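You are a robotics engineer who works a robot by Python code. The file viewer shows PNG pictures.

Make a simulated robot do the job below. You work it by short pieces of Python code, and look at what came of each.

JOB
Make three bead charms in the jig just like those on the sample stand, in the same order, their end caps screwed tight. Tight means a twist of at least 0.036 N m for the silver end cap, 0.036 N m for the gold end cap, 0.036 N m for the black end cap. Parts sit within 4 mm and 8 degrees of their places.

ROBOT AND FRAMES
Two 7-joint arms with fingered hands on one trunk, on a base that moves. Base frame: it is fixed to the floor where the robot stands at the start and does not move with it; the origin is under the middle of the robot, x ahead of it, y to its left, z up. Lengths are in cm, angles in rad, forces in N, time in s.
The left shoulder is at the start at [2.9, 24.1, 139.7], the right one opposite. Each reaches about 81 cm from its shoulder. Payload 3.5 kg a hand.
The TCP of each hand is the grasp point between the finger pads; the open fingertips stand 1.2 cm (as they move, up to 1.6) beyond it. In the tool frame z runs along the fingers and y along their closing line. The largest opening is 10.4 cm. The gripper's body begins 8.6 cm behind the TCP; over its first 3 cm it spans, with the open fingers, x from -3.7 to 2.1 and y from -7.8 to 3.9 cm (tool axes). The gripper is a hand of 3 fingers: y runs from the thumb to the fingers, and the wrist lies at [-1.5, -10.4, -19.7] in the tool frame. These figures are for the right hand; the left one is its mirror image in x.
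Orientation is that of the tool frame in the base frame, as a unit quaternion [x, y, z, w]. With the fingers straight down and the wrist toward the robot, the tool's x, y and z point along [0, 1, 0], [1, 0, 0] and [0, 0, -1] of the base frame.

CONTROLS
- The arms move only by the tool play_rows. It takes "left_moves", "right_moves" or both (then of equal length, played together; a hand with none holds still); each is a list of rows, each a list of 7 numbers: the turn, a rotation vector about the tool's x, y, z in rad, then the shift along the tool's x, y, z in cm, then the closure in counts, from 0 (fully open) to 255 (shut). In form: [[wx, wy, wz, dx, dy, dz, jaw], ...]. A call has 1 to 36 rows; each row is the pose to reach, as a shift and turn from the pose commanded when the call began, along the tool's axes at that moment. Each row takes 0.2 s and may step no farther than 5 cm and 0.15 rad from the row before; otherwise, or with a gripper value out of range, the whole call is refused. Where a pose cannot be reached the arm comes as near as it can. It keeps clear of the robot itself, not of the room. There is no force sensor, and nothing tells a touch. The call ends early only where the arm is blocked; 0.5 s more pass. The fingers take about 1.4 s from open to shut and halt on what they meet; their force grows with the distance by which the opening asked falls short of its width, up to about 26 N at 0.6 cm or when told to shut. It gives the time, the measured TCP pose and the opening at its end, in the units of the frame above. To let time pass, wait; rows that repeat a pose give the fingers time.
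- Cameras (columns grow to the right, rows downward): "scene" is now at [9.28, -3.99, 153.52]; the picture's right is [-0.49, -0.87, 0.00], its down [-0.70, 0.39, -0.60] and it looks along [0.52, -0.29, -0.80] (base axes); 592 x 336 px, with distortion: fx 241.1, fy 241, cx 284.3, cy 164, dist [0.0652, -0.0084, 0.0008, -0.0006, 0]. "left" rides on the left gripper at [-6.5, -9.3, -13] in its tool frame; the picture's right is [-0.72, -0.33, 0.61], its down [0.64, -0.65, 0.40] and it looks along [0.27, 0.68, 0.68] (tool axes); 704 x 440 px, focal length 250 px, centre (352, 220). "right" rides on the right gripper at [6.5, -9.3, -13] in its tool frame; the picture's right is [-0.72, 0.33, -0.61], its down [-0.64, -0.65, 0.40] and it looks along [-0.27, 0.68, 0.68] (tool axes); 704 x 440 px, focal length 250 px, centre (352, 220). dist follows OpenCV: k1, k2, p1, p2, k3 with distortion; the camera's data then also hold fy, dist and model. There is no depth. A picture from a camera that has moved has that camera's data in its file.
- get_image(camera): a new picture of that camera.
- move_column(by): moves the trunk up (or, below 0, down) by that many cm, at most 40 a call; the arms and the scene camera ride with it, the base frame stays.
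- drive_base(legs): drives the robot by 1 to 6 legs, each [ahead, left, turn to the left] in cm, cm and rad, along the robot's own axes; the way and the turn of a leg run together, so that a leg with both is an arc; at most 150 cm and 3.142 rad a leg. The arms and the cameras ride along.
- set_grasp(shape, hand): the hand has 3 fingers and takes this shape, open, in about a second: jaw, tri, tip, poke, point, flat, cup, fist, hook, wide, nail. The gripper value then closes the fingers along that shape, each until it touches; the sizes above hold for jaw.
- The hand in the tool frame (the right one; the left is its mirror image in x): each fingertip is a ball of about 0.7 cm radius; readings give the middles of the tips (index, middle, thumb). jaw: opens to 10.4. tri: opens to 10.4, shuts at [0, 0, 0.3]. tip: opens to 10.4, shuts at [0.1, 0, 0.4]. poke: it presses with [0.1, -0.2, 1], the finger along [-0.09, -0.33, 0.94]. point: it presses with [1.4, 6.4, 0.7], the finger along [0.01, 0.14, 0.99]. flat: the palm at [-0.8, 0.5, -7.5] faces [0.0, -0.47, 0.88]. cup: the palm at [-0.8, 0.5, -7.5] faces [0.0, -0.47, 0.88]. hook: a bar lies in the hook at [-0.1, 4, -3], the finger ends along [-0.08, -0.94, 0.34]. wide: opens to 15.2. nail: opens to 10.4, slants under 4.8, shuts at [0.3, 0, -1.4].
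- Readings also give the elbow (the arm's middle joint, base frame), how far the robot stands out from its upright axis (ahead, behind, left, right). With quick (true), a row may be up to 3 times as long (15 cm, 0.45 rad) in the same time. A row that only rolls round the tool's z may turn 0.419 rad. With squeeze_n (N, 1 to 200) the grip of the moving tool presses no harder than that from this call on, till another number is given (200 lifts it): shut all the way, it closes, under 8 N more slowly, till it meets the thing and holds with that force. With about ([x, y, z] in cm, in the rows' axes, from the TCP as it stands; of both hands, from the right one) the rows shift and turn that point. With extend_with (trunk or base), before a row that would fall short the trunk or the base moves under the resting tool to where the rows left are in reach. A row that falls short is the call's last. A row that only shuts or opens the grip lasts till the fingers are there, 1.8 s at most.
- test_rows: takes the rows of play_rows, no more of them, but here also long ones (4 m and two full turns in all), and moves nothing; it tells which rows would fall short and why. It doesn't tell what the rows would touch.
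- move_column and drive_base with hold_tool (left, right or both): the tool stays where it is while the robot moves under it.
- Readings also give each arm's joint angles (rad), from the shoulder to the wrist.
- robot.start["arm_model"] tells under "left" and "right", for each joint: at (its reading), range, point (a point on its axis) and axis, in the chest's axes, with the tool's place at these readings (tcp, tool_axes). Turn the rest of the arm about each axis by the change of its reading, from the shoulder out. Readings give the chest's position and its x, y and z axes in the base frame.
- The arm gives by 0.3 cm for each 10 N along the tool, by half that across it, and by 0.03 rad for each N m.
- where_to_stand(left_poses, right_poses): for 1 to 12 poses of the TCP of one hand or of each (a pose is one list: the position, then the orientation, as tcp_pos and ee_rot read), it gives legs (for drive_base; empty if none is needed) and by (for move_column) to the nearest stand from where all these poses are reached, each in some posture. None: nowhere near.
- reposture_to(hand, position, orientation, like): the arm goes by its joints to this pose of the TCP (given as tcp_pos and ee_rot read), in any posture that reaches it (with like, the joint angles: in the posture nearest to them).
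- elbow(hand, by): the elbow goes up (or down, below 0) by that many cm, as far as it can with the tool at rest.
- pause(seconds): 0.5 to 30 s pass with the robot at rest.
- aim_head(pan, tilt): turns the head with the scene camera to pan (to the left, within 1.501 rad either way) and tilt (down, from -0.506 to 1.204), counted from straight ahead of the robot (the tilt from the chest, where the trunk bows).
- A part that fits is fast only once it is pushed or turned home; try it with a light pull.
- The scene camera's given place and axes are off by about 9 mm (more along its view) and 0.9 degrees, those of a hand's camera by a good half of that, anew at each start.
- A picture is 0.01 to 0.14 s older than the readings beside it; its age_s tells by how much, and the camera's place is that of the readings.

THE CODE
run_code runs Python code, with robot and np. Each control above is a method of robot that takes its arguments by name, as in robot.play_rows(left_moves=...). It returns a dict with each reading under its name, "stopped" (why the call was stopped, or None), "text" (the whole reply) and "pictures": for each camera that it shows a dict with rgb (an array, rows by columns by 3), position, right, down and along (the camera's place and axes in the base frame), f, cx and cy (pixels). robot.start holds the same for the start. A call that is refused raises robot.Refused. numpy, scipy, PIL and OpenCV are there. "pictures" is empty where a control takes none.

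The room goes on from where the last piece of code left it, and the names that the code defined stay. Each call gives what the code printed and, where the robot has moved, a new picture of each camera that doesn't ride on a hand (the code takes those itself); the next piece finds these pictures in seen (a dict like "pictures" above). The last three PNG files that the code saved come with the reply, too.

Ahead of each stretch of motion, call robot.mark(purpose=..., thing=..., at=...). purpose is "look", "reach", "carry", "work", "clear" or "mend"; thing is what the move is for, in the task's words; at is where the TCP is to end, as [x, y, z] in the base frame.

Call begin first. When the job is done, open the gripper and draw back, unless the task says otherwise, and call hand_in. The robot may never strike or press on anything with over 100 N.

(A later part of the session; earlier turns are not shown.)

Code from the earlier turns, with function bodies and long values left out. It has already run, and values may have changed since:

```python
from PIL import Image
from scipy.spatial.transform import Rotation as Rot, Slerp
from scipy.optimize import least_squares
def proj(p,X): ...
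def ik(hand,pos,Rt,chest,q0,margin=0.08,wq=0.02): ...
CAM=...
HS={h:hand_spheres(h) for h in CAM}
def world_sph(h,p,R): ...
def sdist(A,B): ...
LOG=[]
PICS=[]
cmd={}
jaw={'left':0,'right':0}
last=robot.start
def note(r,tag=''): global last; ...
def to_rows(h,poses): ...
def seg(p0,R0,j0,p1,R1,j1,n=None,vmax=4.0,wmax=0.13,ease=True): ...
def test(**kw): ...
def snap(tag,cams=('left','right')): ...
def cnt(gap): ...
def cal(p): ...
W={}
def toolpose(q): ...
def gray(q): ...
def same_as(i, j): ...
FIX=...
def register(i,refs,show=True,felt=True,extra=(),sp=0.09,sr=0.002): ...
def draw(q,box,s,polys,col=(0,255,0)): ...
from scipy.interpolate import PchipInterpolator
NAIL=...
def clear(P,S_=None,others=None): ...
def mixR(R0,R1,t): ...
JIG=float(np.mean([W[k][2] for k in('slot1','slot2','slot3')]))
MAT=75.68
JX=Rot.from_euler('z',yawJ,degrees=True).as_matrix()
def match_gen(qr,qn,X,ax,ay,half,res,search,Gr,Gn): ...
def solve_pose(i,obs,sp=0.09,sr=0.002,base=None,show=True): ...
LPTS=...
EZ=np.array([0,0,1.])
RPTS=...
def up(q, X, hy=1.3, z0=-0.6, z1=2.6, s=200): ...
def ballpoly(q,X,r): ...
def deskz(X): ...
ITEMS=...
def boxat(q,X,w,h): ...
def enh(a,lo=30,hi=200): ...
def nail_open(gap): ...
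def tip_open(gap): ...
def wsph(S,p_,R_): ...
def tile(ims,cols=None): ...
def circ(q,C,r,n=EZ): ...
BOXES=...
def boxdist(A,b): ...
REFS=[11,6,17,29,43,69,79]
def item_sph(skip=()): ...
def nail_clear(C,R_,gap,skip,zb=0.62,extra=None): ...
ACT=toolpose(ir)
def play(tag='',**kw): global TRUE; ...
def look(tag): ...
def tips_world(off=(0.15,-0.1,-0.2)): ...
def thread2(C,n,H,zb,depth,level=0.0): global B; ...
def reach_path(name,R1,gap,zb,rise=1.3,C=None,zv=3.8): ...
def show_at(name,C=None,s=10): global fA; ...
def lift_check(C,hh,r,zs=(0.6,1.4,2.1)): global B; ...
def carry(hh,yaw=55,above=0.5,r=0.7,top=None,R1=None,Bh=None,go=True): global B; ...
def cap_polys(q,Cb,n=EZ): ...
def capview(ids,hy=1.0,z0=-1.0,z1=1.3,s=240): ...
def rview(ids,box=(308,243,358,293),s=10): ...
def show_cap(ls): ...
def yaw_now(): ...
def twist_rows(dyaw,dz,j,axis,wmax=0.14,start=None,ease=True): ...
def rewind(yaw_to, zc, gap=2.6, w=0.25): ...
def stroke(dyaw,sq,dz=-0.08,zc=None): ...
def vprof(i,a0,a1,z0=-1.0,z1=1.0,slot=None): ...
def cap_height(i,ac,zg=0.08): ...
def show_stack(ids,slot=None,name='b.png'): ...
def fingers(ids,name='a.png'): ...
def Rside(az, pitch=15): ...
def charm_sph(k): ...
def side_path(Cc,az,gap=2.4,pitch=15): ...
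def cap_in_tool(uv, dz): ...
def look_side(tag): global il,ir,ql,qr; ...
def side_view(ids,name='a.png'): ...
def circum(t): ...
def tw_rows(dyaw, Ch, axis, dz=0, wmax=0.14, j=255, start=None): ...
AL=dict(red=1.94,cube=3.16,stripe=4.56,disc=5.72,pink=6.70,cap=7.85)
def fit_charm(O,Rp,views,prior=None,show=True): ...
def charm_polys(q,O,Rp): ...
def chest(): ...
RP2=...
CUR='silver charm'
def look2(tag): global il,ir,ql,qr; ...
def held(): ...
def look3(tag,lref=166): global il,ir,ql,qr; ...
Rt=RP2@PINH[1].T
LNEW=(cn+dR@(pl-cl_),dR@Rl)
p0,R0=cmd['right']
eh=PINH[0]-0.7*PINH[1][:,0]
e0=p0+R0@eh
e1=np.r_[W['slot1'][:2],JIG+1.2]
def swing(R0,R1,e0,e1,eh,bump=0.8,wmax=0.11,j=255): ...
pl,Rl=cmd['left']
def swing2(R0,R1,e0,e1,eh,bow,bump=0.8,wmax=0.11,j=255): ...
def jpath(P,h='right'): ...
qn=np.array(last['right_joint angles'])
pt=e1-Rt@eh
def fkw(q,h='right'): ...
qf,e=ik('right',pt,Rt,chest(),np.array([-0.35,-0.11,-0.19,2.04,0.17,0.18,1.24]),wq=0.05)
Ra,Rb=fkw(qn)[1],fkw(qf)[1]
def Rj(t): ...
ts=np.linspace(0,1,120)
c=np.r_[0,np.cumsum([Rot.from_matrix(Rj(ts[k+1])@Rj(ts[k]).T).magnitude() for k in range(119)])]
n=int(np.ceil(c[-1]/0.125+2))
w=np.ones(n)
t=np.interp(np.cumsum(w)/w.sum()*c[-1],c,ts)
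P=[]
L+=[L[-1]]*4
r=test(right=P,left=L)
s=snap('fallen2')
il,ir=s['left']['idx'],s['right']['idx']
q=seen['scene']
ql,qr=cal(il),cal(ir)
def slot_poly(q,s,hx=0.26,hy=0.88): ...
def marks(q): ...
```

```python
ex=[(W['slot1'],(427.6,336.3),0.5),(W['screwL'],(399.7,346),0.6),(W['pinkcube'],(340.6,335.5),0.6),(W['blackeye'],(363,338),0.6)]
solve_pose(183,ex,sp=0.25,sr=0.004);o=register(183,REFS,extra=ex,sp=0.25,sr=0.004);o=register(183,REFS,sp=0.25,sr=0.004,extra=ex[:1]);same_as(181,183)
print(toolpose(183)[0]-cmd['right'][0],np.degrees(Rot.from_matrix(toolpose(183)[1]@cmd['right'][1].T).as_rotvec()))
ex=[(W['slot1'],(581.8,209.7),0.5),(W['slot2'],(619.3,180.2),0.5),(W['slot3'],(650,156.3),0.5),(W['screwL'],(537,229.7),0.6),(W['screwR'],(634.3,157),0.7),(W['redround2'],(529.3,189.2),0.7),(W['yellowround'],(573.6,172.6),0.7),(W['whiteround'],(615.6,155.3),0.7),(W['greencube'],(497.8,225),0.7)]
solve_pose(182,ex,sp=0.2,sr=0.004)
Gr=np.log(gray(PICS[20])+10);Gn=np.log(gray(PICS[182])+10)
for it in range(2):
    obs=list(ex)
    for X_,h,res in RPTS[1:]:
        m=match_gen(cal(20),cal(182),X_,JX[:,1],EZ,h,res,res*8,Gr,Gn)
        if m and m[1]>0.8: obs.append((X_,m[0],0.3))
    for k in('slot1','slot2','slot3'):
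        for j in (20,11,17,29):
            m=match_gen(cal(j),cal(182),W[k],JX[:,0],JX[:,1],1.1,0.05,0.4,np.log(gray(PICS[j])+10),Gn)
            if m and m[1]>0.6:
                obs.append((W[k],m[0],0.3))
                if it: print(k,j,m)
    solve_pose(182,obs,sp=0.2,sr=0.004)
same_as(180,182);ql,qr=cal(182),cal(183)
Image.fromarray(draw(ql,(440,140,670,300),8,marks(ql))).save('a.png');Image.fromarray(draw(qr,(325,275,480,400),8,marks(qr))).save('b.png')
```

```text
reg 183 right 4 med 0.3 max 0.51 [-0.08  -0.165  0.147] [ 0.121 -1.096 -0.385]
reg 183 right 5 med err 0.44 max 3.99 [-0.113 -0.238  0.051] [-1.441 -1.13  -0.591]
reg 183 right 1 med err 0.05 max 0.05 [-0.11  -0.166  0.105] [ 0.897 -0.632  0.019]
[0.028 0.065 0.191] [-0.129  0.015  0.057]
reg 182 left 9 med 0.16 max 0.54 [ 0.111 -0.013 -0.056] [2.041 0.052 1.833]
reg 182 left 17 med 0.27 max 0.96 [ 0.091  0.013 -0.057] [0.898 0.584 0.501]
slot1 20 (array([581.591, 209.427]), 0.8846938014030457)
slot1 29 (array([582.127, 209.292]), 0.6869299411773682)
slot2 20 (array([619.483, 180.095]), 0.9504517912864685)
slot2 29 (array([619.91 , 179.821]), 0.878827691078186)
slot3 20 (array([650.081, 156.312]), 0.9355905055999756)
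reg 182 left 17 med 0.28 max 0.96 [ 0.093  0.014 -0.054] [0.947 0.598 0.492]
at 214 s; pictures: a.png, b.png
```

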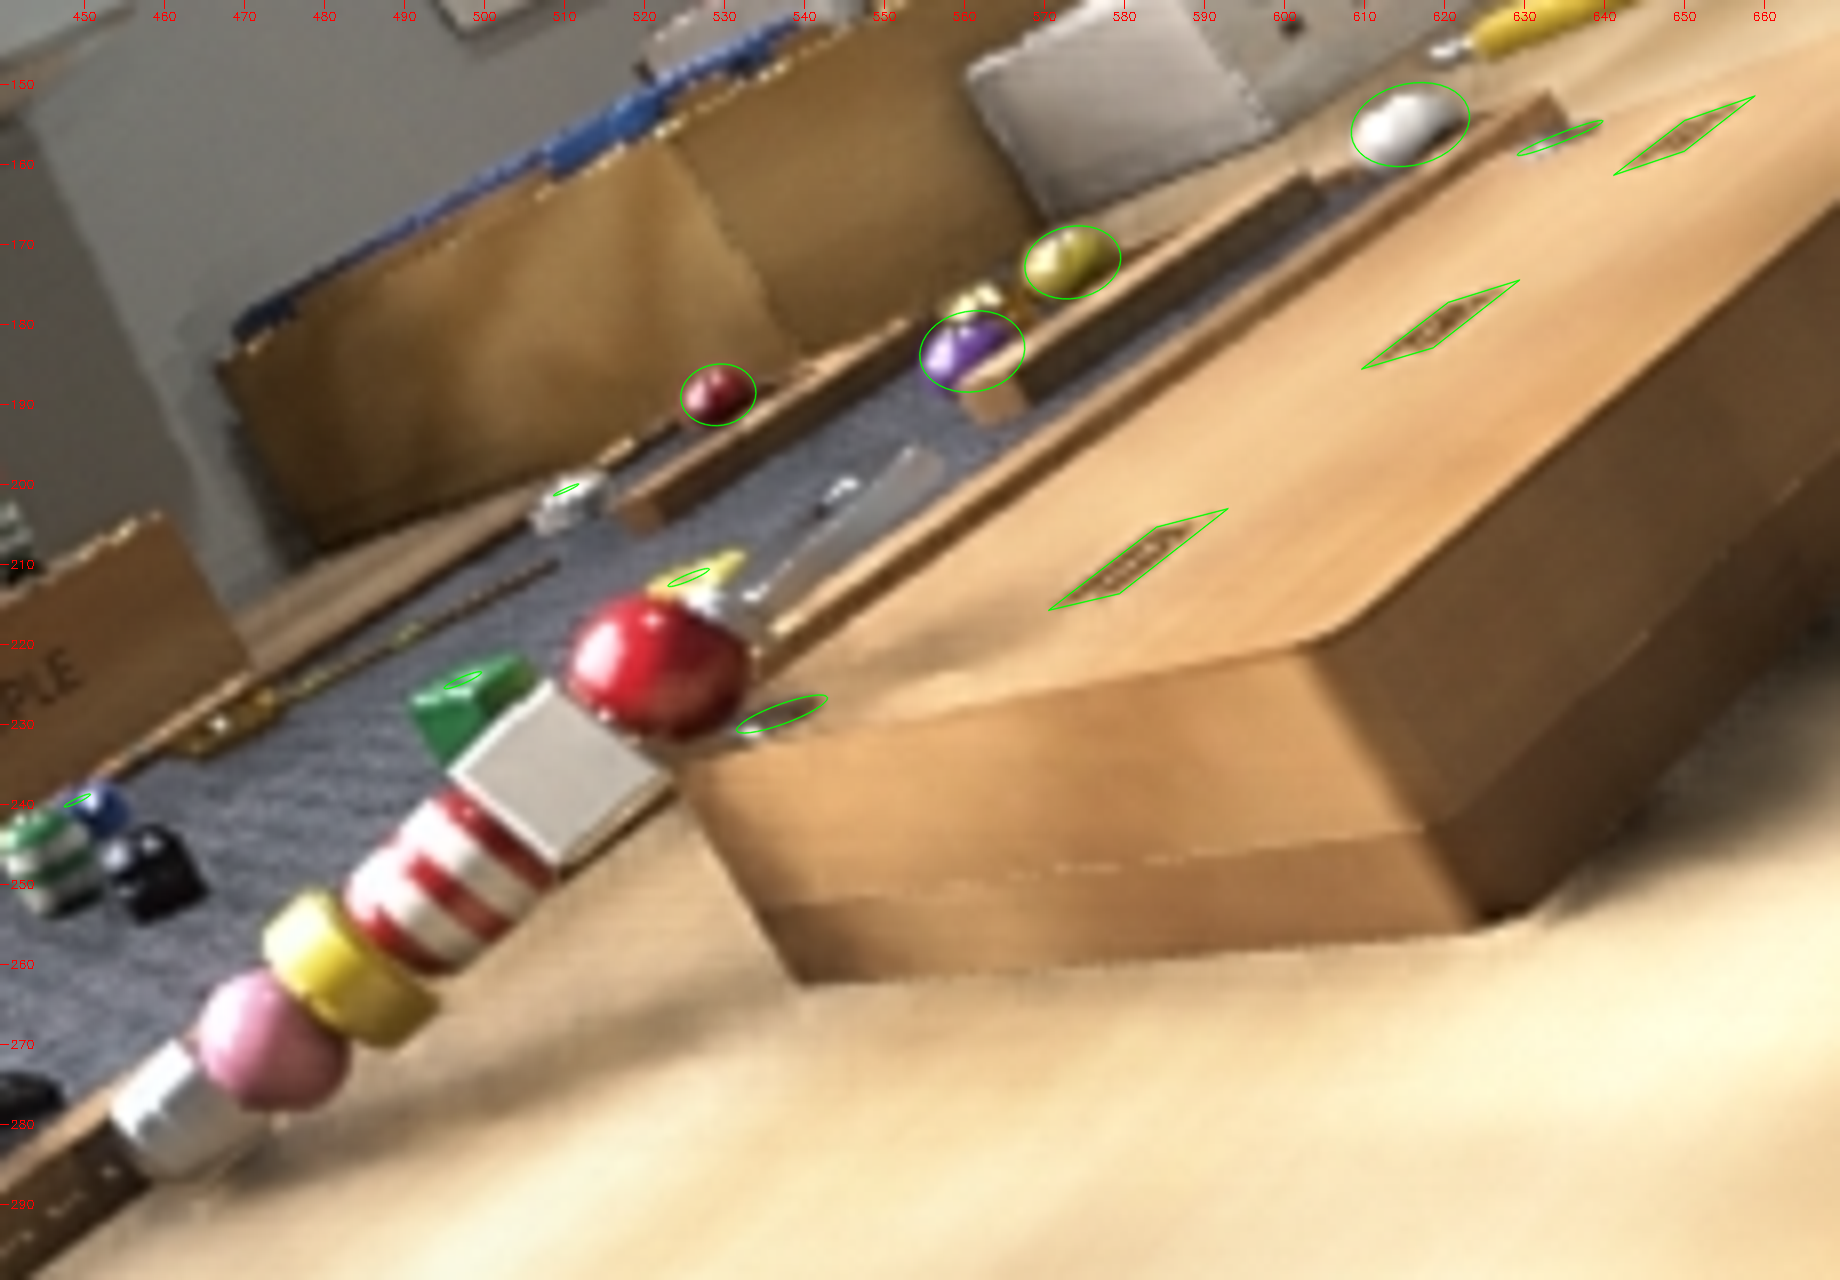

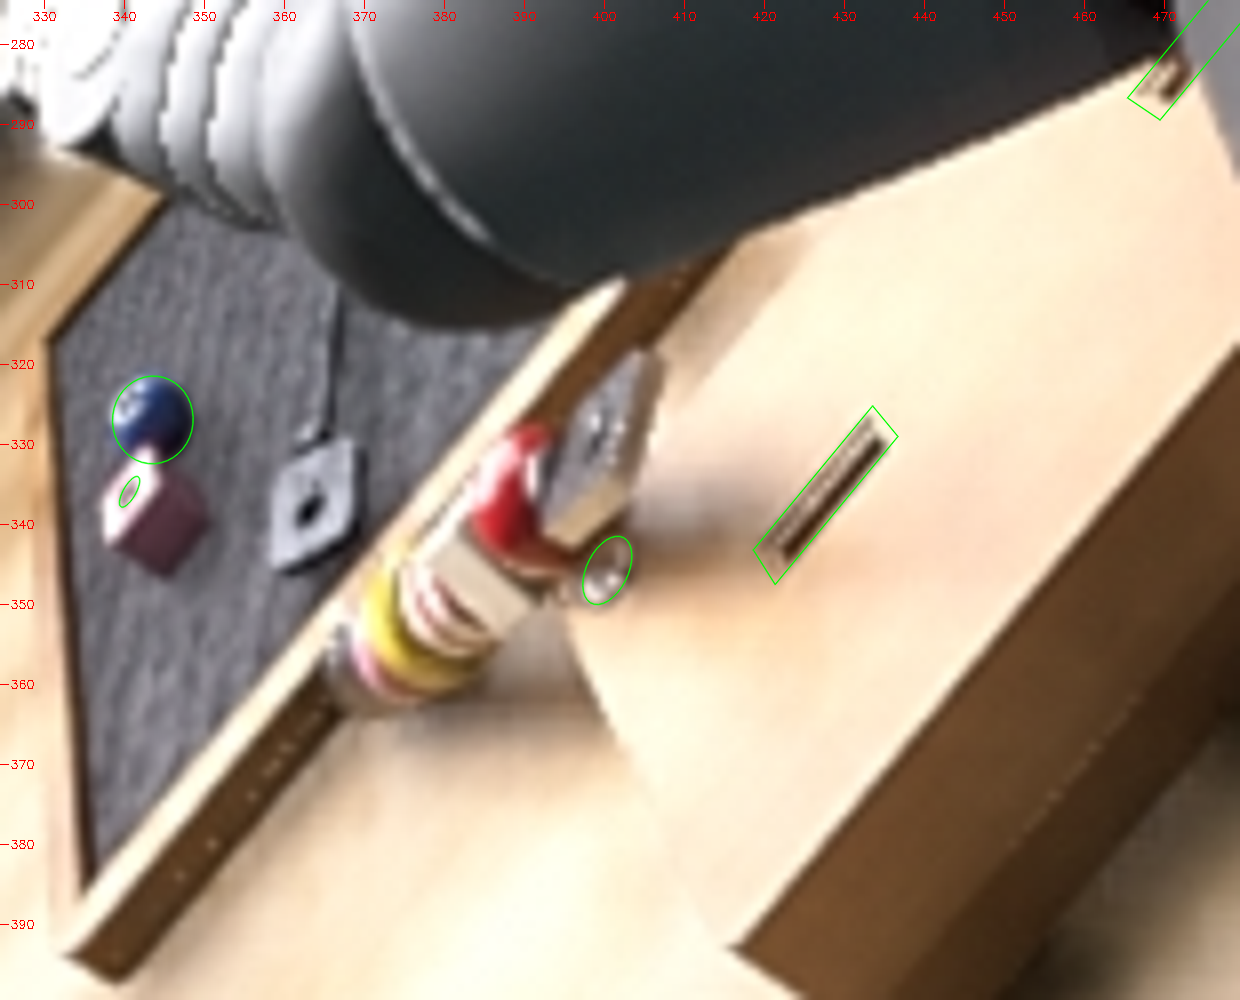

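```python
LREF=182;LPTS=[X for X in LPTS]
solve_pose(183,[(W['slot1'],(427.6,336.3),0.4),(W['screwL'],(399.7,346),0.6),(W['pinkcube'],(340.6,335.5),0.6),(W['blackeye'],(363,338),0.6),(W['blueround'],(343.3,326.5),0.7)],sp=0.2,sr=0.003);qr=cal(183)
u=np.array([0.65,0.62,-0.44]);u/=np.linalg.norm(u);n=EZ-u*u[2];n/=np.linalg.norm(n);Rp=np.c_[u,np.cross(n,u),n];O=np.array([50,-20.3,79.3])
vl=dict(eye=(544.3,201.5),pts=[(1.94,(522,223)),(6.7,(474,270)),(7.8,(463.3,278.7))],edge=[(554,195.5),(557.3,198),(548,207),(537,217.5)])
vr=dict(eye=(399.3,328.7),pts=[(1.94,(391.3,337.3)),(6.7,(376.3,354)),(7.8,(372.6,356.8))],edge=[(405.5,318),(407.6,321),(404,334.5),(396,342.7),(392,340.5),(394,332.5),(398.3,324.5)])
O,Rp=fit_charm(O,Rp,[(ql,vl),(qr,vr)]);print(O,Rp.T);u=Rp[:,0];O_f,Rp_f=O.copy(),Rp.copy()
for k,a in AL.items(): print(k,O+u*a)
print('lowest',(O+u*8.25)[2]-0.6*np.sqrt(1-u[2]**2),'az',np.degrees(np.arctan2(u[1],u[0])),'dip',np.degrees(np.arcsin(-u[2])))
Image.fromarray(tile([draw(ql,(445,185,565,295),8,charm_polys(ql,O,Rp)),draw(qr,(358,310,418,370),15,charm_polys(qr,O,Rp))])).save('a.png')
ims=[]
for i in(102,104,106,108):
    q=cal(i);tp=toolpose(i+1);C=tp[0]+tp[1]@np.array([0.28,-0.05,-1.42]);ims.append(enh(up(q,C,hy=3.2,z0=-1.6,z1=2.2,s=140),0,220))
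Image.fromarray(tile(ims,2)).save('b.png')
```

```text
reg 183 right 5 med 0.31 max 0.55 [-0.087 -0.161  0.163] [-0.127 -0.757 -0.397]
fit cost 27.9 sd [0.027 0.019 0.022] [2.083 0.357 0.485] dil [-0.154  0.29 ]
[ 50.423 -20.547  78.609] [[ 0.716  0.6   -0.357]
 [-0.607  0.788  0.108]
 [ 0.346  0.139  0.928]]
red [ 51.812 -19.382  77.917]
cube [ 52.685 -18.65   77.482]
stripe [ 53.687 -17.809  76.983]
disc [ 54.517 -17.112  76.569]
pink [ 55.219 -16.524  76.219]
cap [ 56.042 -15.834  75.809]
lowest 75.10600207549322 az 39.99102748051638 dip 20.893329069336623
at 214 s; pictures: a.png, b.png
```

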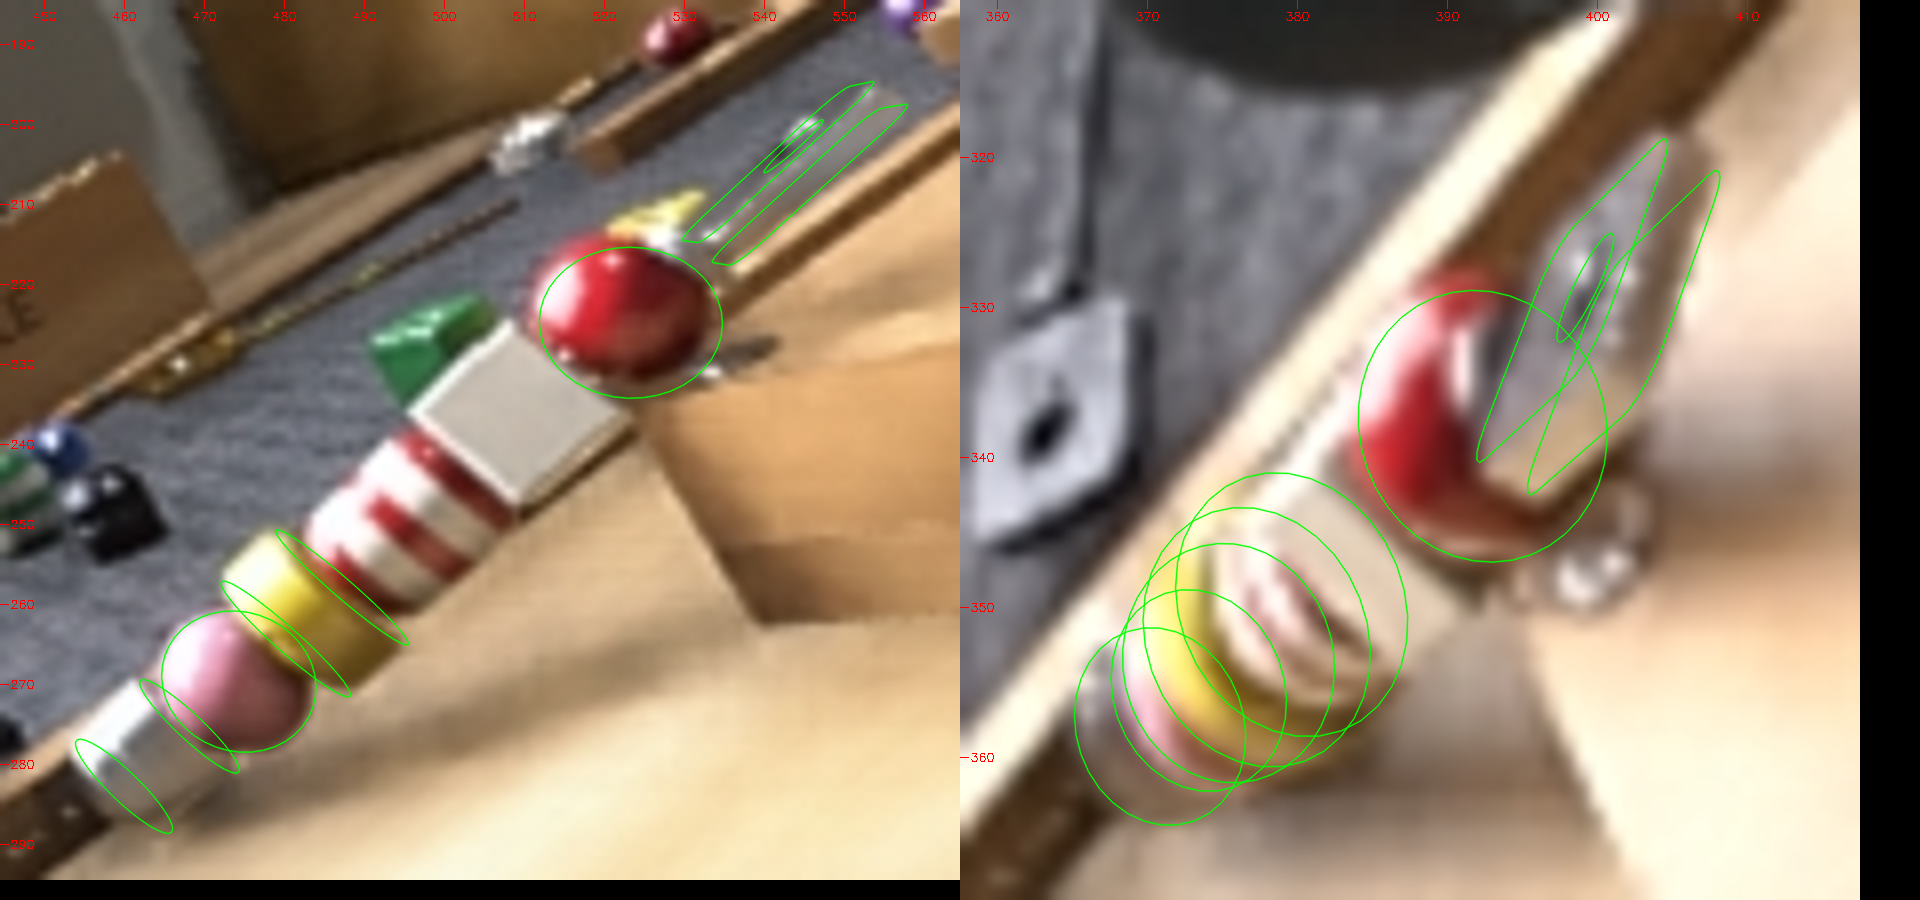

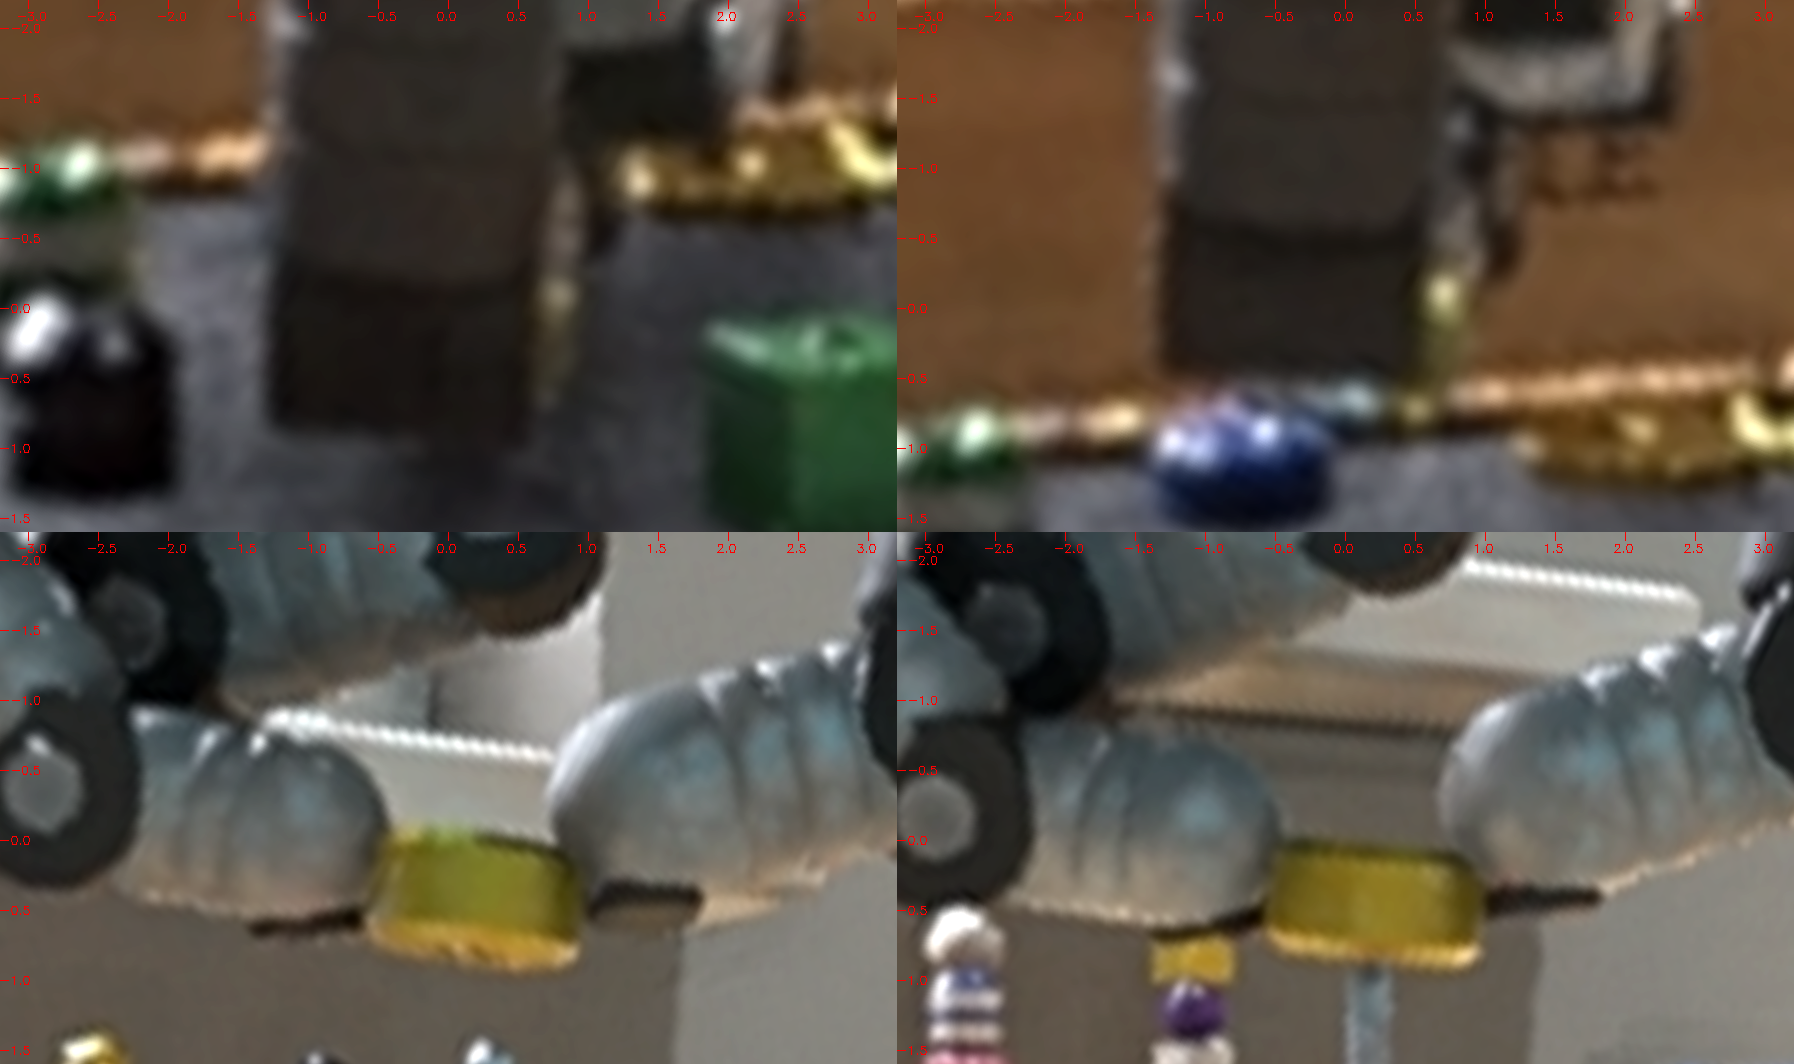

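```python
uh=u*[1,1,0];uh/=np.linalg.norm(uh);Cg=O+u*3.2;NG=np.array([0.28,-0.1,-1.2])
for t,rd,c in LOG:
    if t in('tap',): qpin=np.array(rd['right_joint angles'])
print('earlier insertion q',qpin)
seeds=[np.array([1.15,0.5,-0.82,1.65,1.67,-1.77,-1.15]),np.array([1.26,0.17,-1.56,1.74,0.5,-1.95,1.8]),qpin,np.array([0.89,0.72,-1.89,2.06,1.97,1.64,0.36])]
for sgn in(-1,1):
  for th in(0,10,21,30,40):
    y=np.cross(uh,EZ)*sgn;z=-uh*np.sin(np.radians(th))-EZ*np.cos(np.radians(th));Rg=np.c_[np.cross(y,z),y,z];pg=Cg-Rg@NG
    q,e=ik('right',pg,Rg,chest(),seeds[0 if sgn<0 else 1],margin=0.05)
    oh,Rh=Rg.T@(O-pg),Rg.T@Rp;best=None
    for RR in(RP2,RP2@np.diag([1,-1,-1])):
        Rt=RR@Rh.T
        if Rt[0,2]>0: best=Rt
    Rt=best;pt=np.r_[W['slot1'][:2],JIG+0.7-0.7]-Rt@oh;q2,e2=ik('right',pt,Rt,chest(),seeds[2 if sgn<0 else 3],margin=0.05)
    A=wsph(nail_open(2.0),pg,Rg);A2=wsph(nail_open(1.3),pt,Rt)
    print(sgn,th,'pick',q.round(2),round(e,2),'left',round(float(sdist(A,world_sph('left',*cmd['left']))),1),'| final z',Rt[:,2].round(2),q2.round(2),round(e2,2),'desk',(A2[:,2]-A2[:,3]-deskz(A2)).min().round(1),'cam z',round((pt+Rt@CAM['right']['p'])[2],1))
```

```text
earlier insertion q [ 0.744  0.613 -1.578  2.183 -0.857 -1.442  0.077]
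-1 0 pick [ 1.11  0.32 -0.96  1.22  1.51 -1.64 -1.54] 0.0 left 6.2 | final z [ 0.91 -0.2   0.36] [ 0.86  0.67 -1.9   1.8  -1.55 -1.34  0.43] 0.0 desk 0.2 cam z 70.4
-1 10 pick [ 1.18  0.2  -0.99  1.    1.5  -1.76 -1.52] 0.0 left 5.2 | final z [ 0.96 -0.21  0.19] [ 0.84  0.73 -1.82  1.94 -1.41 -1.23  0.4 ] 0.0 desk 1.7 cam z 72.1
-1 21 pick [ 1.28  0.04 -1.06  0.63  1.5  -1.87 -1.58] 0.0 left 4.0 | final z [ 0.98 -0.21 -0.  ] [ 0.81  0.79 -1.73  2.08 -1.2  -1.12  0.34] 0.0 desk 2.2 cam z 74.3
-1 30 pick [ 1.38 -0.16 -1.11  0.2   1.46 -1.92 -1.72] 0.88 left 3.0 | final z [ 0.96 -0.21 -0.16] [ 0.81  0.82 -1.66  2.17 -0.99 -1.05  0.28] 0.0 desk 2.3 cam z 76.2
-1 40 pick [ 1.41 -0.16 -1.48  0.2   1.8  -1.94 -1.63] 2.9 left 2.1 | final z [ 0.92 -0.2  -0.33] [ 0.84  0.86 -1.6   2.26 -0.72 -1.01  0.22] 0.0 desk 2.5 cam z 78.5
1 0 pick [ 1.31  0.27 -1.6   1.75  0.64 -1.96  2.29] 0.0 left 1.4 | final z [ 0.91 -0.2   0.36] [ 0.41 -0.08 -1.05  1.09  1.53  1.96  0.45] 0.0 desk -2.5 cam z 82.2
1 10 pick [ 1.42  0.18 -1.69  1.59  0.84 -1.96  2.24] 0.0 left -0.9 | final z [ 0.96 -0.21  0.19] [ 0.4  -0.02 -1.11  1.28  1.65  1.96  0.25] 0.0 desk -0.8 cam z 84.5
1 21 pick [ 1.5   0.06 -1.8   1.39  1.03 -1.96  2.12] 0.0 left -3.1 | final z [ 0.98 -0.21 -0.  ] [ 0.39  0.01 -1.11  1.45  1.77  1.96  0.05] 0.0 desk 0.8 cam z 86.9
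1 30 pick [ 1.54 -0.05 -1.89  1.2   1.17 -1.96  1.99] 0.0 left -3.3 | final z [ 0.96 -0.21 -0.16] [ 0.37  0.02 -1.08  1.57  1.84  1.96 -0.11] 0.0 desk 1.1 cam z 88.6
1 40 pick [ 1.56 -0.19 -2.04  0.94  1.32 -1.96  1.81] 0.0 left -2.3 | final z [ 0.92 -0.2  -0.33] [ 0.35 -0.01 -1.02  1.67  1.91  1.96 -0.29] 0.0 desk 1.5 cam z 90.4
at 214 s; pictures: none, as the robot has not moved
```

```python
def cube_pts(C,u,roll,h=0.6):
    n=EZ-u*u[2];n/=np.linalg.norm(n);Rc=Rot.from_rotvec(u*np.radians(roll)).as_matrix()@np.c_[u,np.cross(n,u),n]
    return np.array([C+Rc@np.array([a,b,c])*h for a in(-1,1) for b in(-1,1) for c in(-1,1)]),Rc
obs=np.array([(508.3,225.3),(523.3,236.5),(509.2,247.5),(495.3,236)])
def f(x):
    V,_=cube_pts(O+u*3.16+x[:3],u,x[3]);return np.r_[x[:3]/0.08,((proj(ql,V[[3,2,6,7]])-obs)/0.5).ravel(),(proj(qr,V[[3,2]])-np.array([(382.5,340.5),(392.3,349.7)])).ravel()/0.7]
s=least_squares(f,[0,0,0,0.]);print(s.x,s.fun.round(1));Cc=O+u*3.16+s.x[:3];V,Rc=cube_pts(Cc,u,s.x[3]);print('cube axes',Rc.T)
th=23;y=-np.cross(uh,EZ);z=-uh*np.sin(np.radians(th))-EZ*np.cos(np.radians(th));Rg=np.c_[np.cross(y,z),y,z];print(Rg.T)
NG=np.array([0.28,-0.1,-1.32]);Cg=Cc+u*0.17;pg=Cg-Rg@NG
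qn=np.array(last['right_joint angles']);cp,cR=chest();qf,e=ik('right',pg-z*4,Rg,chest(),seeds[0],margin=0.05);print(qf,e)
def joint_rows(qn,qf,R0,R1,wps,j,wmax=0.135):
    Ra,Rb=fkw(qn)[1],fkw(qf)[1];Rj=lambda t:mixR(R0@Ra.T,R1@Rb.T,t)@fkw(qn+(qf-qn)*t)[1]
    ts=np.linspace(0,1,120);RR=[Rj(t) for t in ts];c=np.r_[0,np.cumsum([Rot.from_matrix(RR[k+1]@RR[k].T).magnitude() for k in range(119)])]
    n=int(np.ceil(c[-1]/wmax+2));w=np.ones(n);w[[0,-1]]=0.35;w[[1,-2]]=0.75;s_=np.cumsum(w)/w.sum();t=np.interp(s_*c[-1],c,ts)
    F=PchipInterpolator(np.linspace(0,1,len(wps)),np.array(wps));return [(F(a),Rj(b),j) for a,b in zip(s_,t)]
p0,R0=cmd['right'];j=cnt(2.1)
P=joint_rows(qn,qf,R0,Rg,[p0,p0+[0.5,-1,2.5],p0+[2,0,2.0],pg-z*4],j);P+=[(pg-z*h,Rg,j) for h in(2.9,1.8,1.0,0.7)]
print(len(P));print(clear(P,S_=nail_open(2.2)));r=test(right=P)
```

```text
[ 0.043 -0.07   0.002 18.146] [ 0.5 -0.9  0.  -0.1 -1.2 -0.1 -0.6  1.1  1.6  0.4  1.4 -2.6 -1.5 -0.3  0.5]
cube axes [[ 0.716  0.6   -0.357]
 [-0.526  0.799  0.291]
 [ 0.46  -0.021  0.888]]
[[-0.705 -0.592  0.391]
 [-0.643  0.766 -0.   ]
 [-0.299 -0.251 -0.921]]
[ 1.396 -0.073 -1.054  0.42   1.498 -1.932 -1.628] 0.0003260385222374771
33
[[ 4.6  5.3  6.3  6.4  7.4  7.8  8.2  8.3  8.4  8.1  8.1  8.3  8.4  8.7  8.9  9.2  9.5  9.9 10.2 10.4 10.2  9.6  8.7  7.7  8.8  7.7  6.2  5.1  4.6  3.6  2.6
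   2.   1.7]
 [15.2 15.5 15.9 16.2 16.5 16.7 16.7 16.6 16.5 16.3 16.  15.5 15.  14.5 13.9 13.3 12.6 11.8 11.1 10.4  9.6  8.7  7.7  6.8  6.1  5.4  4.6  3.9  3.5  3.4  3.5
   3.6  3.6]]
every row is in reach
right fingertips at the last pose, as now bent (base frame): [[52.2, -18.4, 76.6], [55.2, -16.9, 81.3], [53.3, -19.3, 76.6]]
at 214 s; pictures: scene
```

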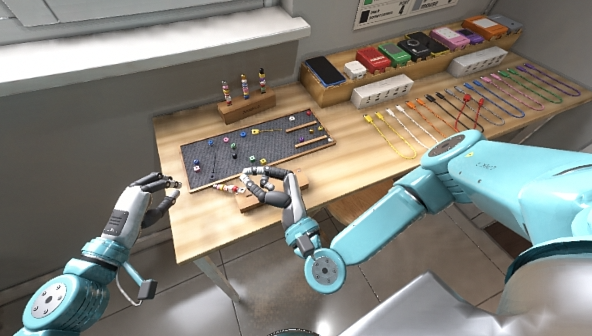

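```python
Rg0=Rg.copy()
for roll in(10,14,18):
    Rg=Rot.from_rotvec(u*np.radians(roll)).as_matrix()@Rg0;pg=Cg-Rg@NG;print(roll,Rg[:,1],ik('right',pg-Rg[:,2]*4,Rg,chest(),seeds[0],margin=0.05),nail_clear(Cg,Rg,2.1,[],zb=Cg[2]-MAT+0.1))
Rg=Rot.from_rotvec(u*np.radians(15)).as_matrix()@Rg0;pg=Cg-Rg@NG;z=Rg[:,2]
qf,e=ik('right',pg-z*4,Rg,chest(),seeds[0],margin=0.05)
P=joint_rows(qn,qf,R0,Rg,[p0,p0+[0.5,-1,2.5],p0+[2.3,-0.3,2.0],pg-z*4],j);P+=[(pg-z*h,Rg,j) for h in(2.9,1.9,1.2,0.9)]
cl=clear(P,S_=nail_open(2.2),others=item_sph());print(len(P),cl.min(1));r=test(right=P)
if r['text'].startswith('every') and cl[0].min()>0.5 and cl[1].min()>2:
    robot.mark(purpose='mend',thing=CUR,at=[float(v) for v in pg])
    note(robot.set_grasp(shape='nail',hand='right'),'nail');jaw['right']=0;HS['right']=NAIL
    play('reach',right=P);look('at')
    print('cube in hand',ACT[1].T@(Cc-ACT[0]));tw=tips_world((0,0,0))
    def cube_polys(q,V): return [proj(q,V[k]) for k in([0,1,3,2],[4,5,7,6],[0,1,5,4],[2,3,7,6])]
    Image.fromarray(tile([draw(q,boxat(q,Cc,110,110),8,charm_polys(q,O,Rp)+cube_polys(q,V)+[ballpoly(q,t,0.65) for t in tw]) for q in(qr,ql)])).save('a.png')
```

```text
10 [-0.585  0.794  0.162] (array([ 1.433, -0.099, -1.087,  0.198,  1.647, -1.938, -1.768]), np.float64(0.8149250389396622)) (0.51, 'front')
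14 [-0.557  0.799  0.226] (array([ 1.424, -0.073, -1.099,  0.198,  1.719, -1.942, -1.774]), np.float64(1.2574055265038413)) (0.29, 'front')
18 [-0.527  0.799  0.289] (array([ 1.413, -0.049, -1.108,  0.198,  1.787, -1.946, -1.778]), np.float64(1.706928660143618)) (0.11, 'front')
32 [0.9 4.3 3.7]
right hand would fall short: row 27, 28, 29, 30, 31, 32 (row 27: the arm is stretched; short by 0.4 cm and 0.035 rad; the last pose is in reach with the trunk moved by -10.0 cm; with extend_with the robot looks for a place from which the rows are in reach)
right fingertips at the last pose, as now bent (base frame): [[52.2, -18.2, 76.9], [56.0, -17.9, 81.3], [53.2, -19.2, 76.6]]
at 214 s; pictures: scene
```

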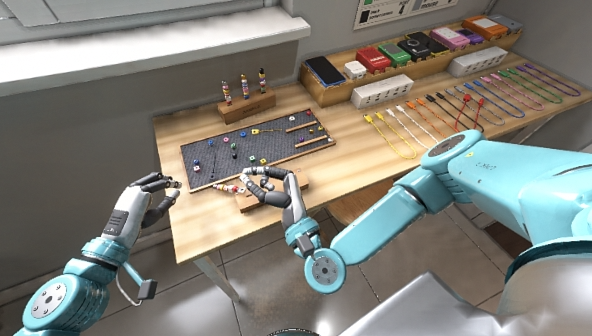

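```python
def Rcube(th,roll,dyaw=0):
    y=-np.cross(uh,EZ);z=-uh*np.sin(np.radians(th))-EZ*np.cos(np.radians(th));return Rot.from_rotvec(u*np.radians(roll)).as_matrix()@np.c_[np.cross(y,z),y,z]
for th in(14,17,20,23,26):
    for roll in(6,10,14):
        R_=Rcube(th,roll);p_=Cg-R_@NG;q,e=ik('right',p_,R_,chest(),seeds[0],margin=0.04);A=wsph(nail_open(2.1),p_,R_)
        print(th,roll,q.round(2),round(e,2),'rim',round(boxdist(A,BOXES['front']),2),'jig',round(boxdist(A,(W['slot2'][:2],JX[:2,1],8.5,2.5,JIG)),2))
print([(t,rd['chest position'],rd['chest axes'][0],rd['trunk travel left (down, up)']) for t,rd,c in LOG[:8]])
```

```text
14 6 [ 1.22  0.13 -0.99  0.77  1.57 -1.81 -1.6 ] 0.0 rim 0.82 jig 0.85
14 10 [ 1.22  0.12 -0.96  0.7   1.6  -1.82 -1.64] 0.0 rim 0.57 jig 0.9
14 14 [ 1.23  0.1  -0.93  0.61  1.62 -1.84 -1.68] 0.0 rim 0.35 jig 0.94
17 6 [ 1.25  0.08 -1.    0.66  1.56 -1.84 -1.62] 0.0 rim 0.8 jig 0.85
17 10 [ 1.26  0.06 -0.97  0.56  1.58 -1.86 -1.67] 0.0 rim 0.55 jig 0.9
17 14 [ 1.28  0.03 -0.95  0.43  1.6  -1.88 -1.75] 0.0 rim 0.33 jig 0.94
20 6 [ 1.29  0.01 -1.02  0.5   1.54 -1.87 -1.67] 0.0 rim 0.78 jig 0.86
20 10 [ 1.32 -0.04 -0.99  0.33  1.55 -1.89 -1.77] 0.0 rim 0.53 jig 0.9
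20 14 [ 1.33 -0.08 -0.82  0.2   1.42 -1.91 -1.84] 0.3 rim 0.31 jig 0.95
23 6 [ 1.35 -0.13 -0.83  0.2   1.29 -1.91 -1.81] 0.12 rim 0.76 jig 0.86
23 10 [ 1.34 -0.11 -0.82  0.2   1.35 -1.92 -1.81] 0.5 rim 0.51 jig 0.9
23 14 [ 1.33 -0.09 -0.81  0.2   1.39 -1.93 -1.82] 0.89 rim 0.28 jig 0.95
26 6 [ 1.35 -0.13 -0.85  0.2   1.3  -1.93 -1.78] 0.71 rim 0.74 jig 0.86
26 10 [ 1.34 -0.11 -0.85  0.2   1.36 -1.94 -1.78] 1.09 rim 0.49 jig 0.91
26 14 [ 1.34 -0.09 -0.87  0.2   1.44 -1.94 -1.79] 1.47 rim 0.26 jig 0.95
[('nail', [0.88, -0.02, 139.93], [0.9997, 0.0, -0.0249], [-49.2, 26.2]), ('pre', [0.82, 0.02, 139.71], [0.9997, 0.0, -0.0249], [-49.2, 26.2]), ('column', [7.06, -0.06, 112.98], [0.9802, 0.0, -0.1978], [-22.2, 53.2]), ('drive', [7.56, -0.87, 112.9], [0.9803, 0.0, -0.1977], [-22.3, 53.1]), ('overpin', [7.53, -0.9, 112.92], [0.9804, 0.0, -0.1972], [-22.3, 53.1]), ('drive', [11.45, -9.87, 112.85], [0.9802, -0.0012, -0.1978], [-22.3, 53.1]), ('down', [11.44, -9.84, 112.85], [0.9803, -0.0013, -0.1977], [-22.3, 53.1]), ('press', [11.42, -9.83, 112.85], [0.9803, -0.0013, -0.1975], [-22.3, 53.1])]
at 214 s; pictures: none, as the robot has not moved
```

```python
Rg=Rcube(19,11);pg=Cg-Rg@NG;dn=-(Rg[:,2]-uh*(Rg[:,2]@uh));dn/=np.linalg.norm(dn);print(dn)
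qf,e=ik('right',pg+[0,0,4],Rg,chest(),seeds[0],margin=0.05);print(qf,e)
P=joint_rows(qn,qf,R0,Rg,[p0,p0+[0.5,-1,2.5],p0+[2.0,0,2.0],pg+[0,-0.2,4]],j);P+=[(pg+dn*h,Rg,j) for h in(2.9,1.9,1.2,0.9)]
cl=clear(P,S_=nail_open(2.2),others=item_sph());print(len(P),cl.min(1));r=test(right=P)
def cube_polys(q,V): return [proj(q,V[k]) for k in([0,1,3,2],[4,5,7,6],[0,1,5,4],[2,3,7,6])]
if r['text'].startswith('every') and cl[0].min()>0.5 and cl[1].min()>2:
    robot.mark(purpose='mend',thing=CUR,at=[float(v) for v in pg])
    note(robot.set_grasp(shape='nail',hand='right'),'nail');jaw['right']=0;HS['right']=NAIL
    play('reach',right=P);look('at')
    print('cube in hand',ACT[1].T@(Cc-ACT[0]));tw=tips_world((0,0,0))
    Image.fromarray(tile([draw(q,boxat(q,Cc,110,110),8,charm_polys(q,O,Rp)+cube_polys(q,V)+[ballpoly(q,t,0.65) for t in tw]) for q in(qr,ql)])).save('a.png')
```

```text
[ 0.129 -0.154  0.98 ]
[ 1.289  0.091 -0.947  0.659  1.629 -1.933 -1.552] 0.00012479193963957133
31 [1.2 5.  4. ]
every row is in reach
right fingertips at the last pose, as now bent (base frame): [[52.1, -18.4, 76.9], [55.4, -18.0, 81.6], [53.1, -19.4, 76.7]]
reach right t 221.9 pos [ 52.6  -18.57  77.11] err [-0.028  0.016  0.105] roterr [ 0.004  0.    -0.001] gap 2.09 q [1.531, 0.035, -2.093, 0.468, -0.476, 1.674, 1.304]
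reg 184 left 18 med 0.17 max 1.98 [ 0.017 -0.005 -0.006] [-0.293 -0.197 -0.112]
reg 185 right 22 med err 0.27 max 3.53 [ 0.032 -0.149 -0.01 ] [ 3.142 -7.787  0.801]
pics 184 185 cam-based err [-0.18   0.016  0.123] rot [-0.116  0.214  0.266] tips [[0.29, 1.79, -1.42], [-0.9, -0.42, -4.75], [0.19, -1.8, -1.44]]
actual - nominal [-0.157  0.015  0.147]
cube in hand [ 0.005 -0.219 -0.423]
at 222 s; pictures: scene, a.png
```

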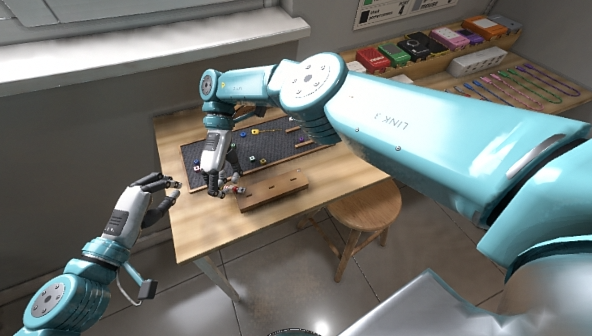

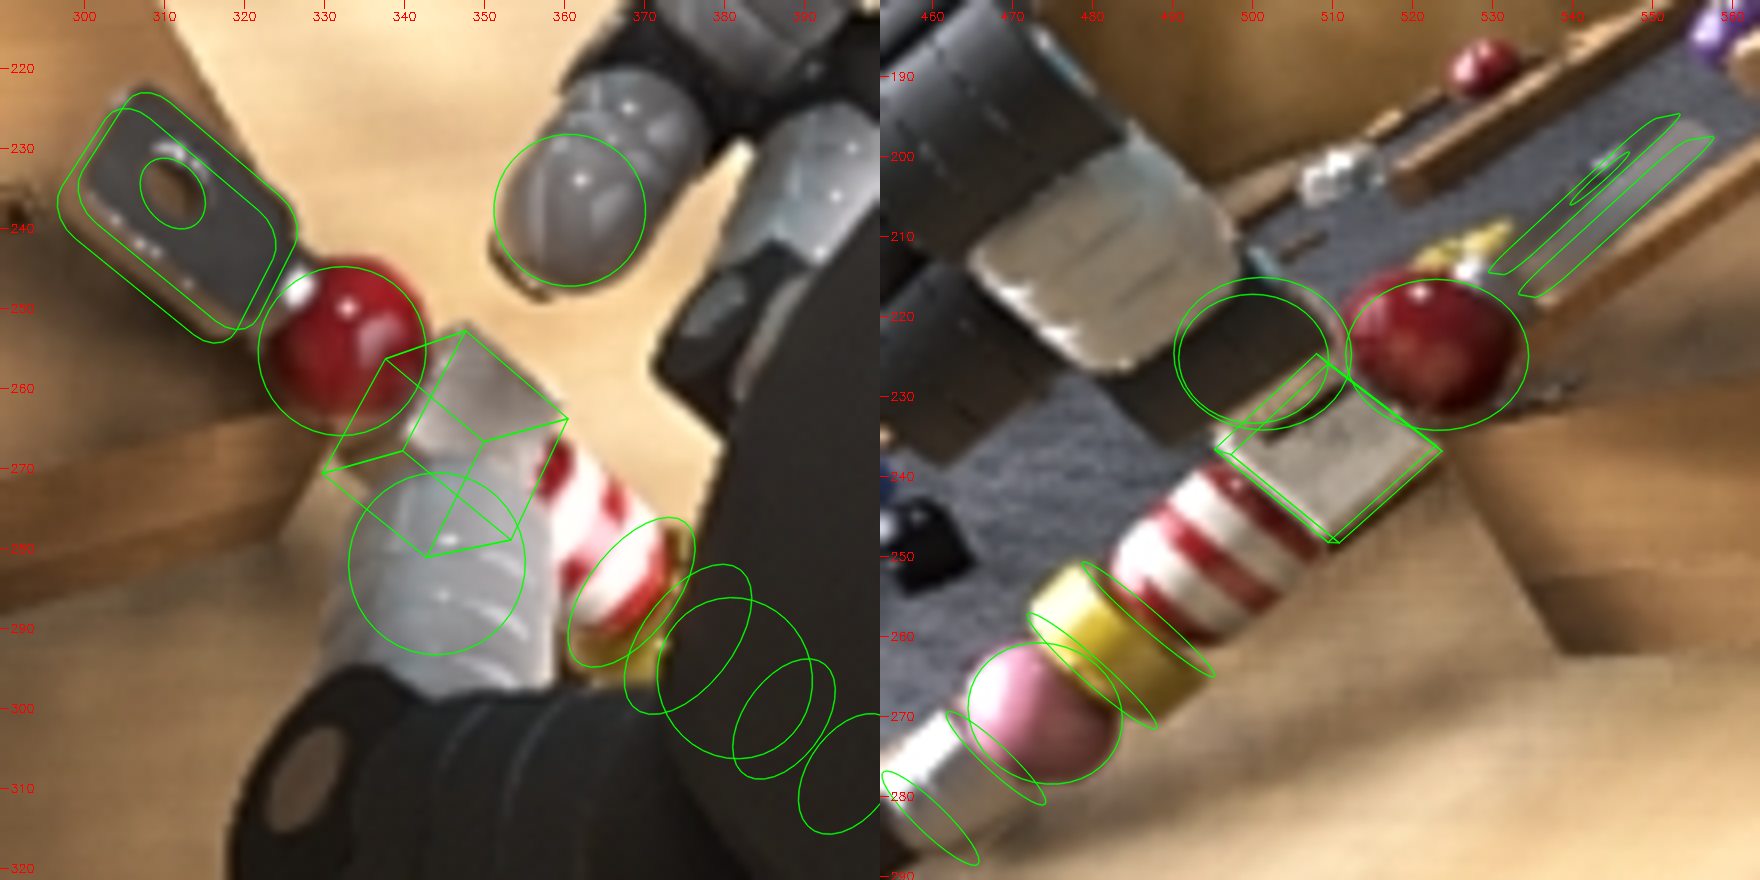

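```python
p0,R0=cmd['right'];R0=ACT[1]
pg=Cg-R0@NG;PINH=(R0.T@(O-pg),R0.T@Rp);eh=PINH[0]-0.7*PINH[1][:,0]
def final_R(Rh):
    c=[RR@Rh.T for RR in(RP2,RP2@np.diag([1,-1,-1]))];return max(c,key=lambda R_:R_[0,2])
Rt=final_R(PINH[1]);e1=np.r_[W['slot1'][:2],JIG+1.2];print(Rt[:,2])
lift=[(pg,R0,255),(pg+[0,0,1],R0,255),(pg+[0,0,2],R0,255)];e0=pg+[0,0,2]+R0@eh
for bow in([0,0,0],[0,0,0.4],[0,0,-0.4]):
    P=lift+swing2(R0,Rt,e0,e1,eh,bow,wmax=0.125)+[(e1-Rt@eh-[0,0,2.6],Rt,255)];r=robot.test_rows(right_moves=to_rows('right',P));print(bow,len(P),r['text'].split('\n')[0][:300]);print(jpath(P)[::4].round(2))
for s_ in([0.8,0.8,-1.7,2.1,1.94,1.12,2.9],[0.2,0.8,-1.0,2.1,2.5,1.0,2.5],[1.3,0.8,-2.2,2.1,1.5,1.5,2.9]):
    print(ik('right',e1-Rt@eh,Rt,chest(),np.array(s_),margin=0.05,wq=0.05))
```

```text
[ 0.999 -0.024  0.028]
[0, 0, 0] 23 every row is in reach
[[ 1.48 -0.03 -2.1   0.32 -0.48  1.74  1.26]
 [ 1.66  0.21 -2.08  0.86 -0.5   1.42  1.38]
 [ 1.88  0.56 -2.13  1.59 -0.73  0.72  1.49]
 [ 2.17  0.58 -2.57  2.05 -0.59 -0.13  1.24]
 [ 1.91  0.71 -2.56  2.27 -0.7  -0.83  0.83]
 [ 1.52  0.65 -2.51  2.14 -1.1  -1.37  0.68]]
[0, 0, 0.4] 24 every row is in reach
[[ 1.48 -0.03 -2.1   0.32 -0.48  1.74  1.26]
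 [ 1.65  0.17 -2.09  0.81 -0.51  1.48  1.33]
 [ 1.82  0.49 -2.05  1.47 -0.72  0.95  1.23]
 [ 1.8   0.81 -2.06  1.9  -0.94  0.43  1.11]
 [ 1.76  0.93 -2.3   2.15 -1.04 -0.32  0.9 ]
 [ 1.38  0.85 -2.26  2.16 -1.18 -1.03  0.63]]
[0, 0, -0.4] 24 every row is in reach
[[ 1.48 -0.03 -2.1   0.32 -0.48  1.74  1.26]
 [ 1.65  0.21 -2.08  0.85 -0.48  1.42  1.41]
 [ 1.89  0.56 -2.19  1.57 -0.66  0.66  1.67]
 [ 1.78  0.81 -2.    2.07 -2.25  0.54  3.  ]
 [ 0.16  0.29 -0.39  2.32 -2.86  1.09  1.88]
 [-0.12  0.4  -0.4   2.2  -2.81  0.25  1.48]]
(array([-0.104,  0.512, -0.485,  2.12 ,  2.019,  0.024,  2.952]), np.float64(0.0014966130572951946))
(array([-0.111,  0.501, -0.473,  2.12 ,  2.47 ,  0.013,  2.494]), np.float64(0.0004907562001016329))
(array([-0.104,  0.512, -0.485,  2.12 ,  2.019,  0.024,  2.952]), np.float64(0.0019527007602672276))
at 222 s; pictures: scene
```

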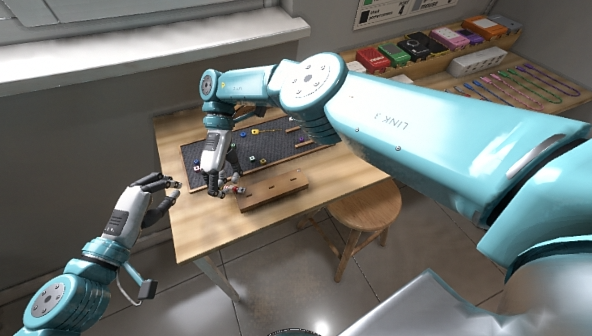

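```python
p0,R0=cmd['right'];pg=Cg-R0@NG-0.4*(ACT[0]-p0);print(pg-p0)
robot.mark(purpose='mend',thing=CUR,at=[float(v) for v in pg])
play('grip',right=[(p0+(pg-p0)*[.7,.7,.5],R0,jaw['right']),(pg,R0,jaw['right']),(pg,R0,jaw['right']),(pg,R0,255)],squeeze_n=6);look('grip')
print('cube in hand',ACT[1].T@(Cc-ACT[0]));tw=tips_world((0,0,0))
Image.fromarray(tile([draw(q,boxat(q,Cc,110,110),8,charm_polys(q,O,Rp)+cube_polys(q,V)+[ballpoly(q,t,0.65) for t in tw]) for q in(qr,ql)])).save('a.png')
```

```text
[-0.018  0.125 -0.933]
grip right t 224.1 pos [ 52.64 -18.45  76.1 ] err [0.084 0.006 0.022] roterr [ 0.006 -0.003 -0.005] gap 0.82 q [1.494, -0.007, -2.094, 0.37, -0.483, 1.705, 1.272]
reg 186 left 19 med 0.22 max 0.38 [ 0.022 -0.047 -0.041] [-0.895 -0.51   0.447]
reg 187 right 22 med err 0.39 max 4.24 [ 0.014 -0.054 -0.082] [ 3.342 -6.487  1.683]
pics 186 187 cam-based err [-0.128  0.013  0.136] rot [0.104 0.075 0.007] tips [[0.35, 1.05, -1.41], [-0.89, -0.42, -5.29], [0.36, -1.21, -1.62]]
actual - nominal [-0.159  0.016  0.165]
cube in hand [ 0.369 -0.164 -1.271]
at 224 s; pictures: scene, a.png
```

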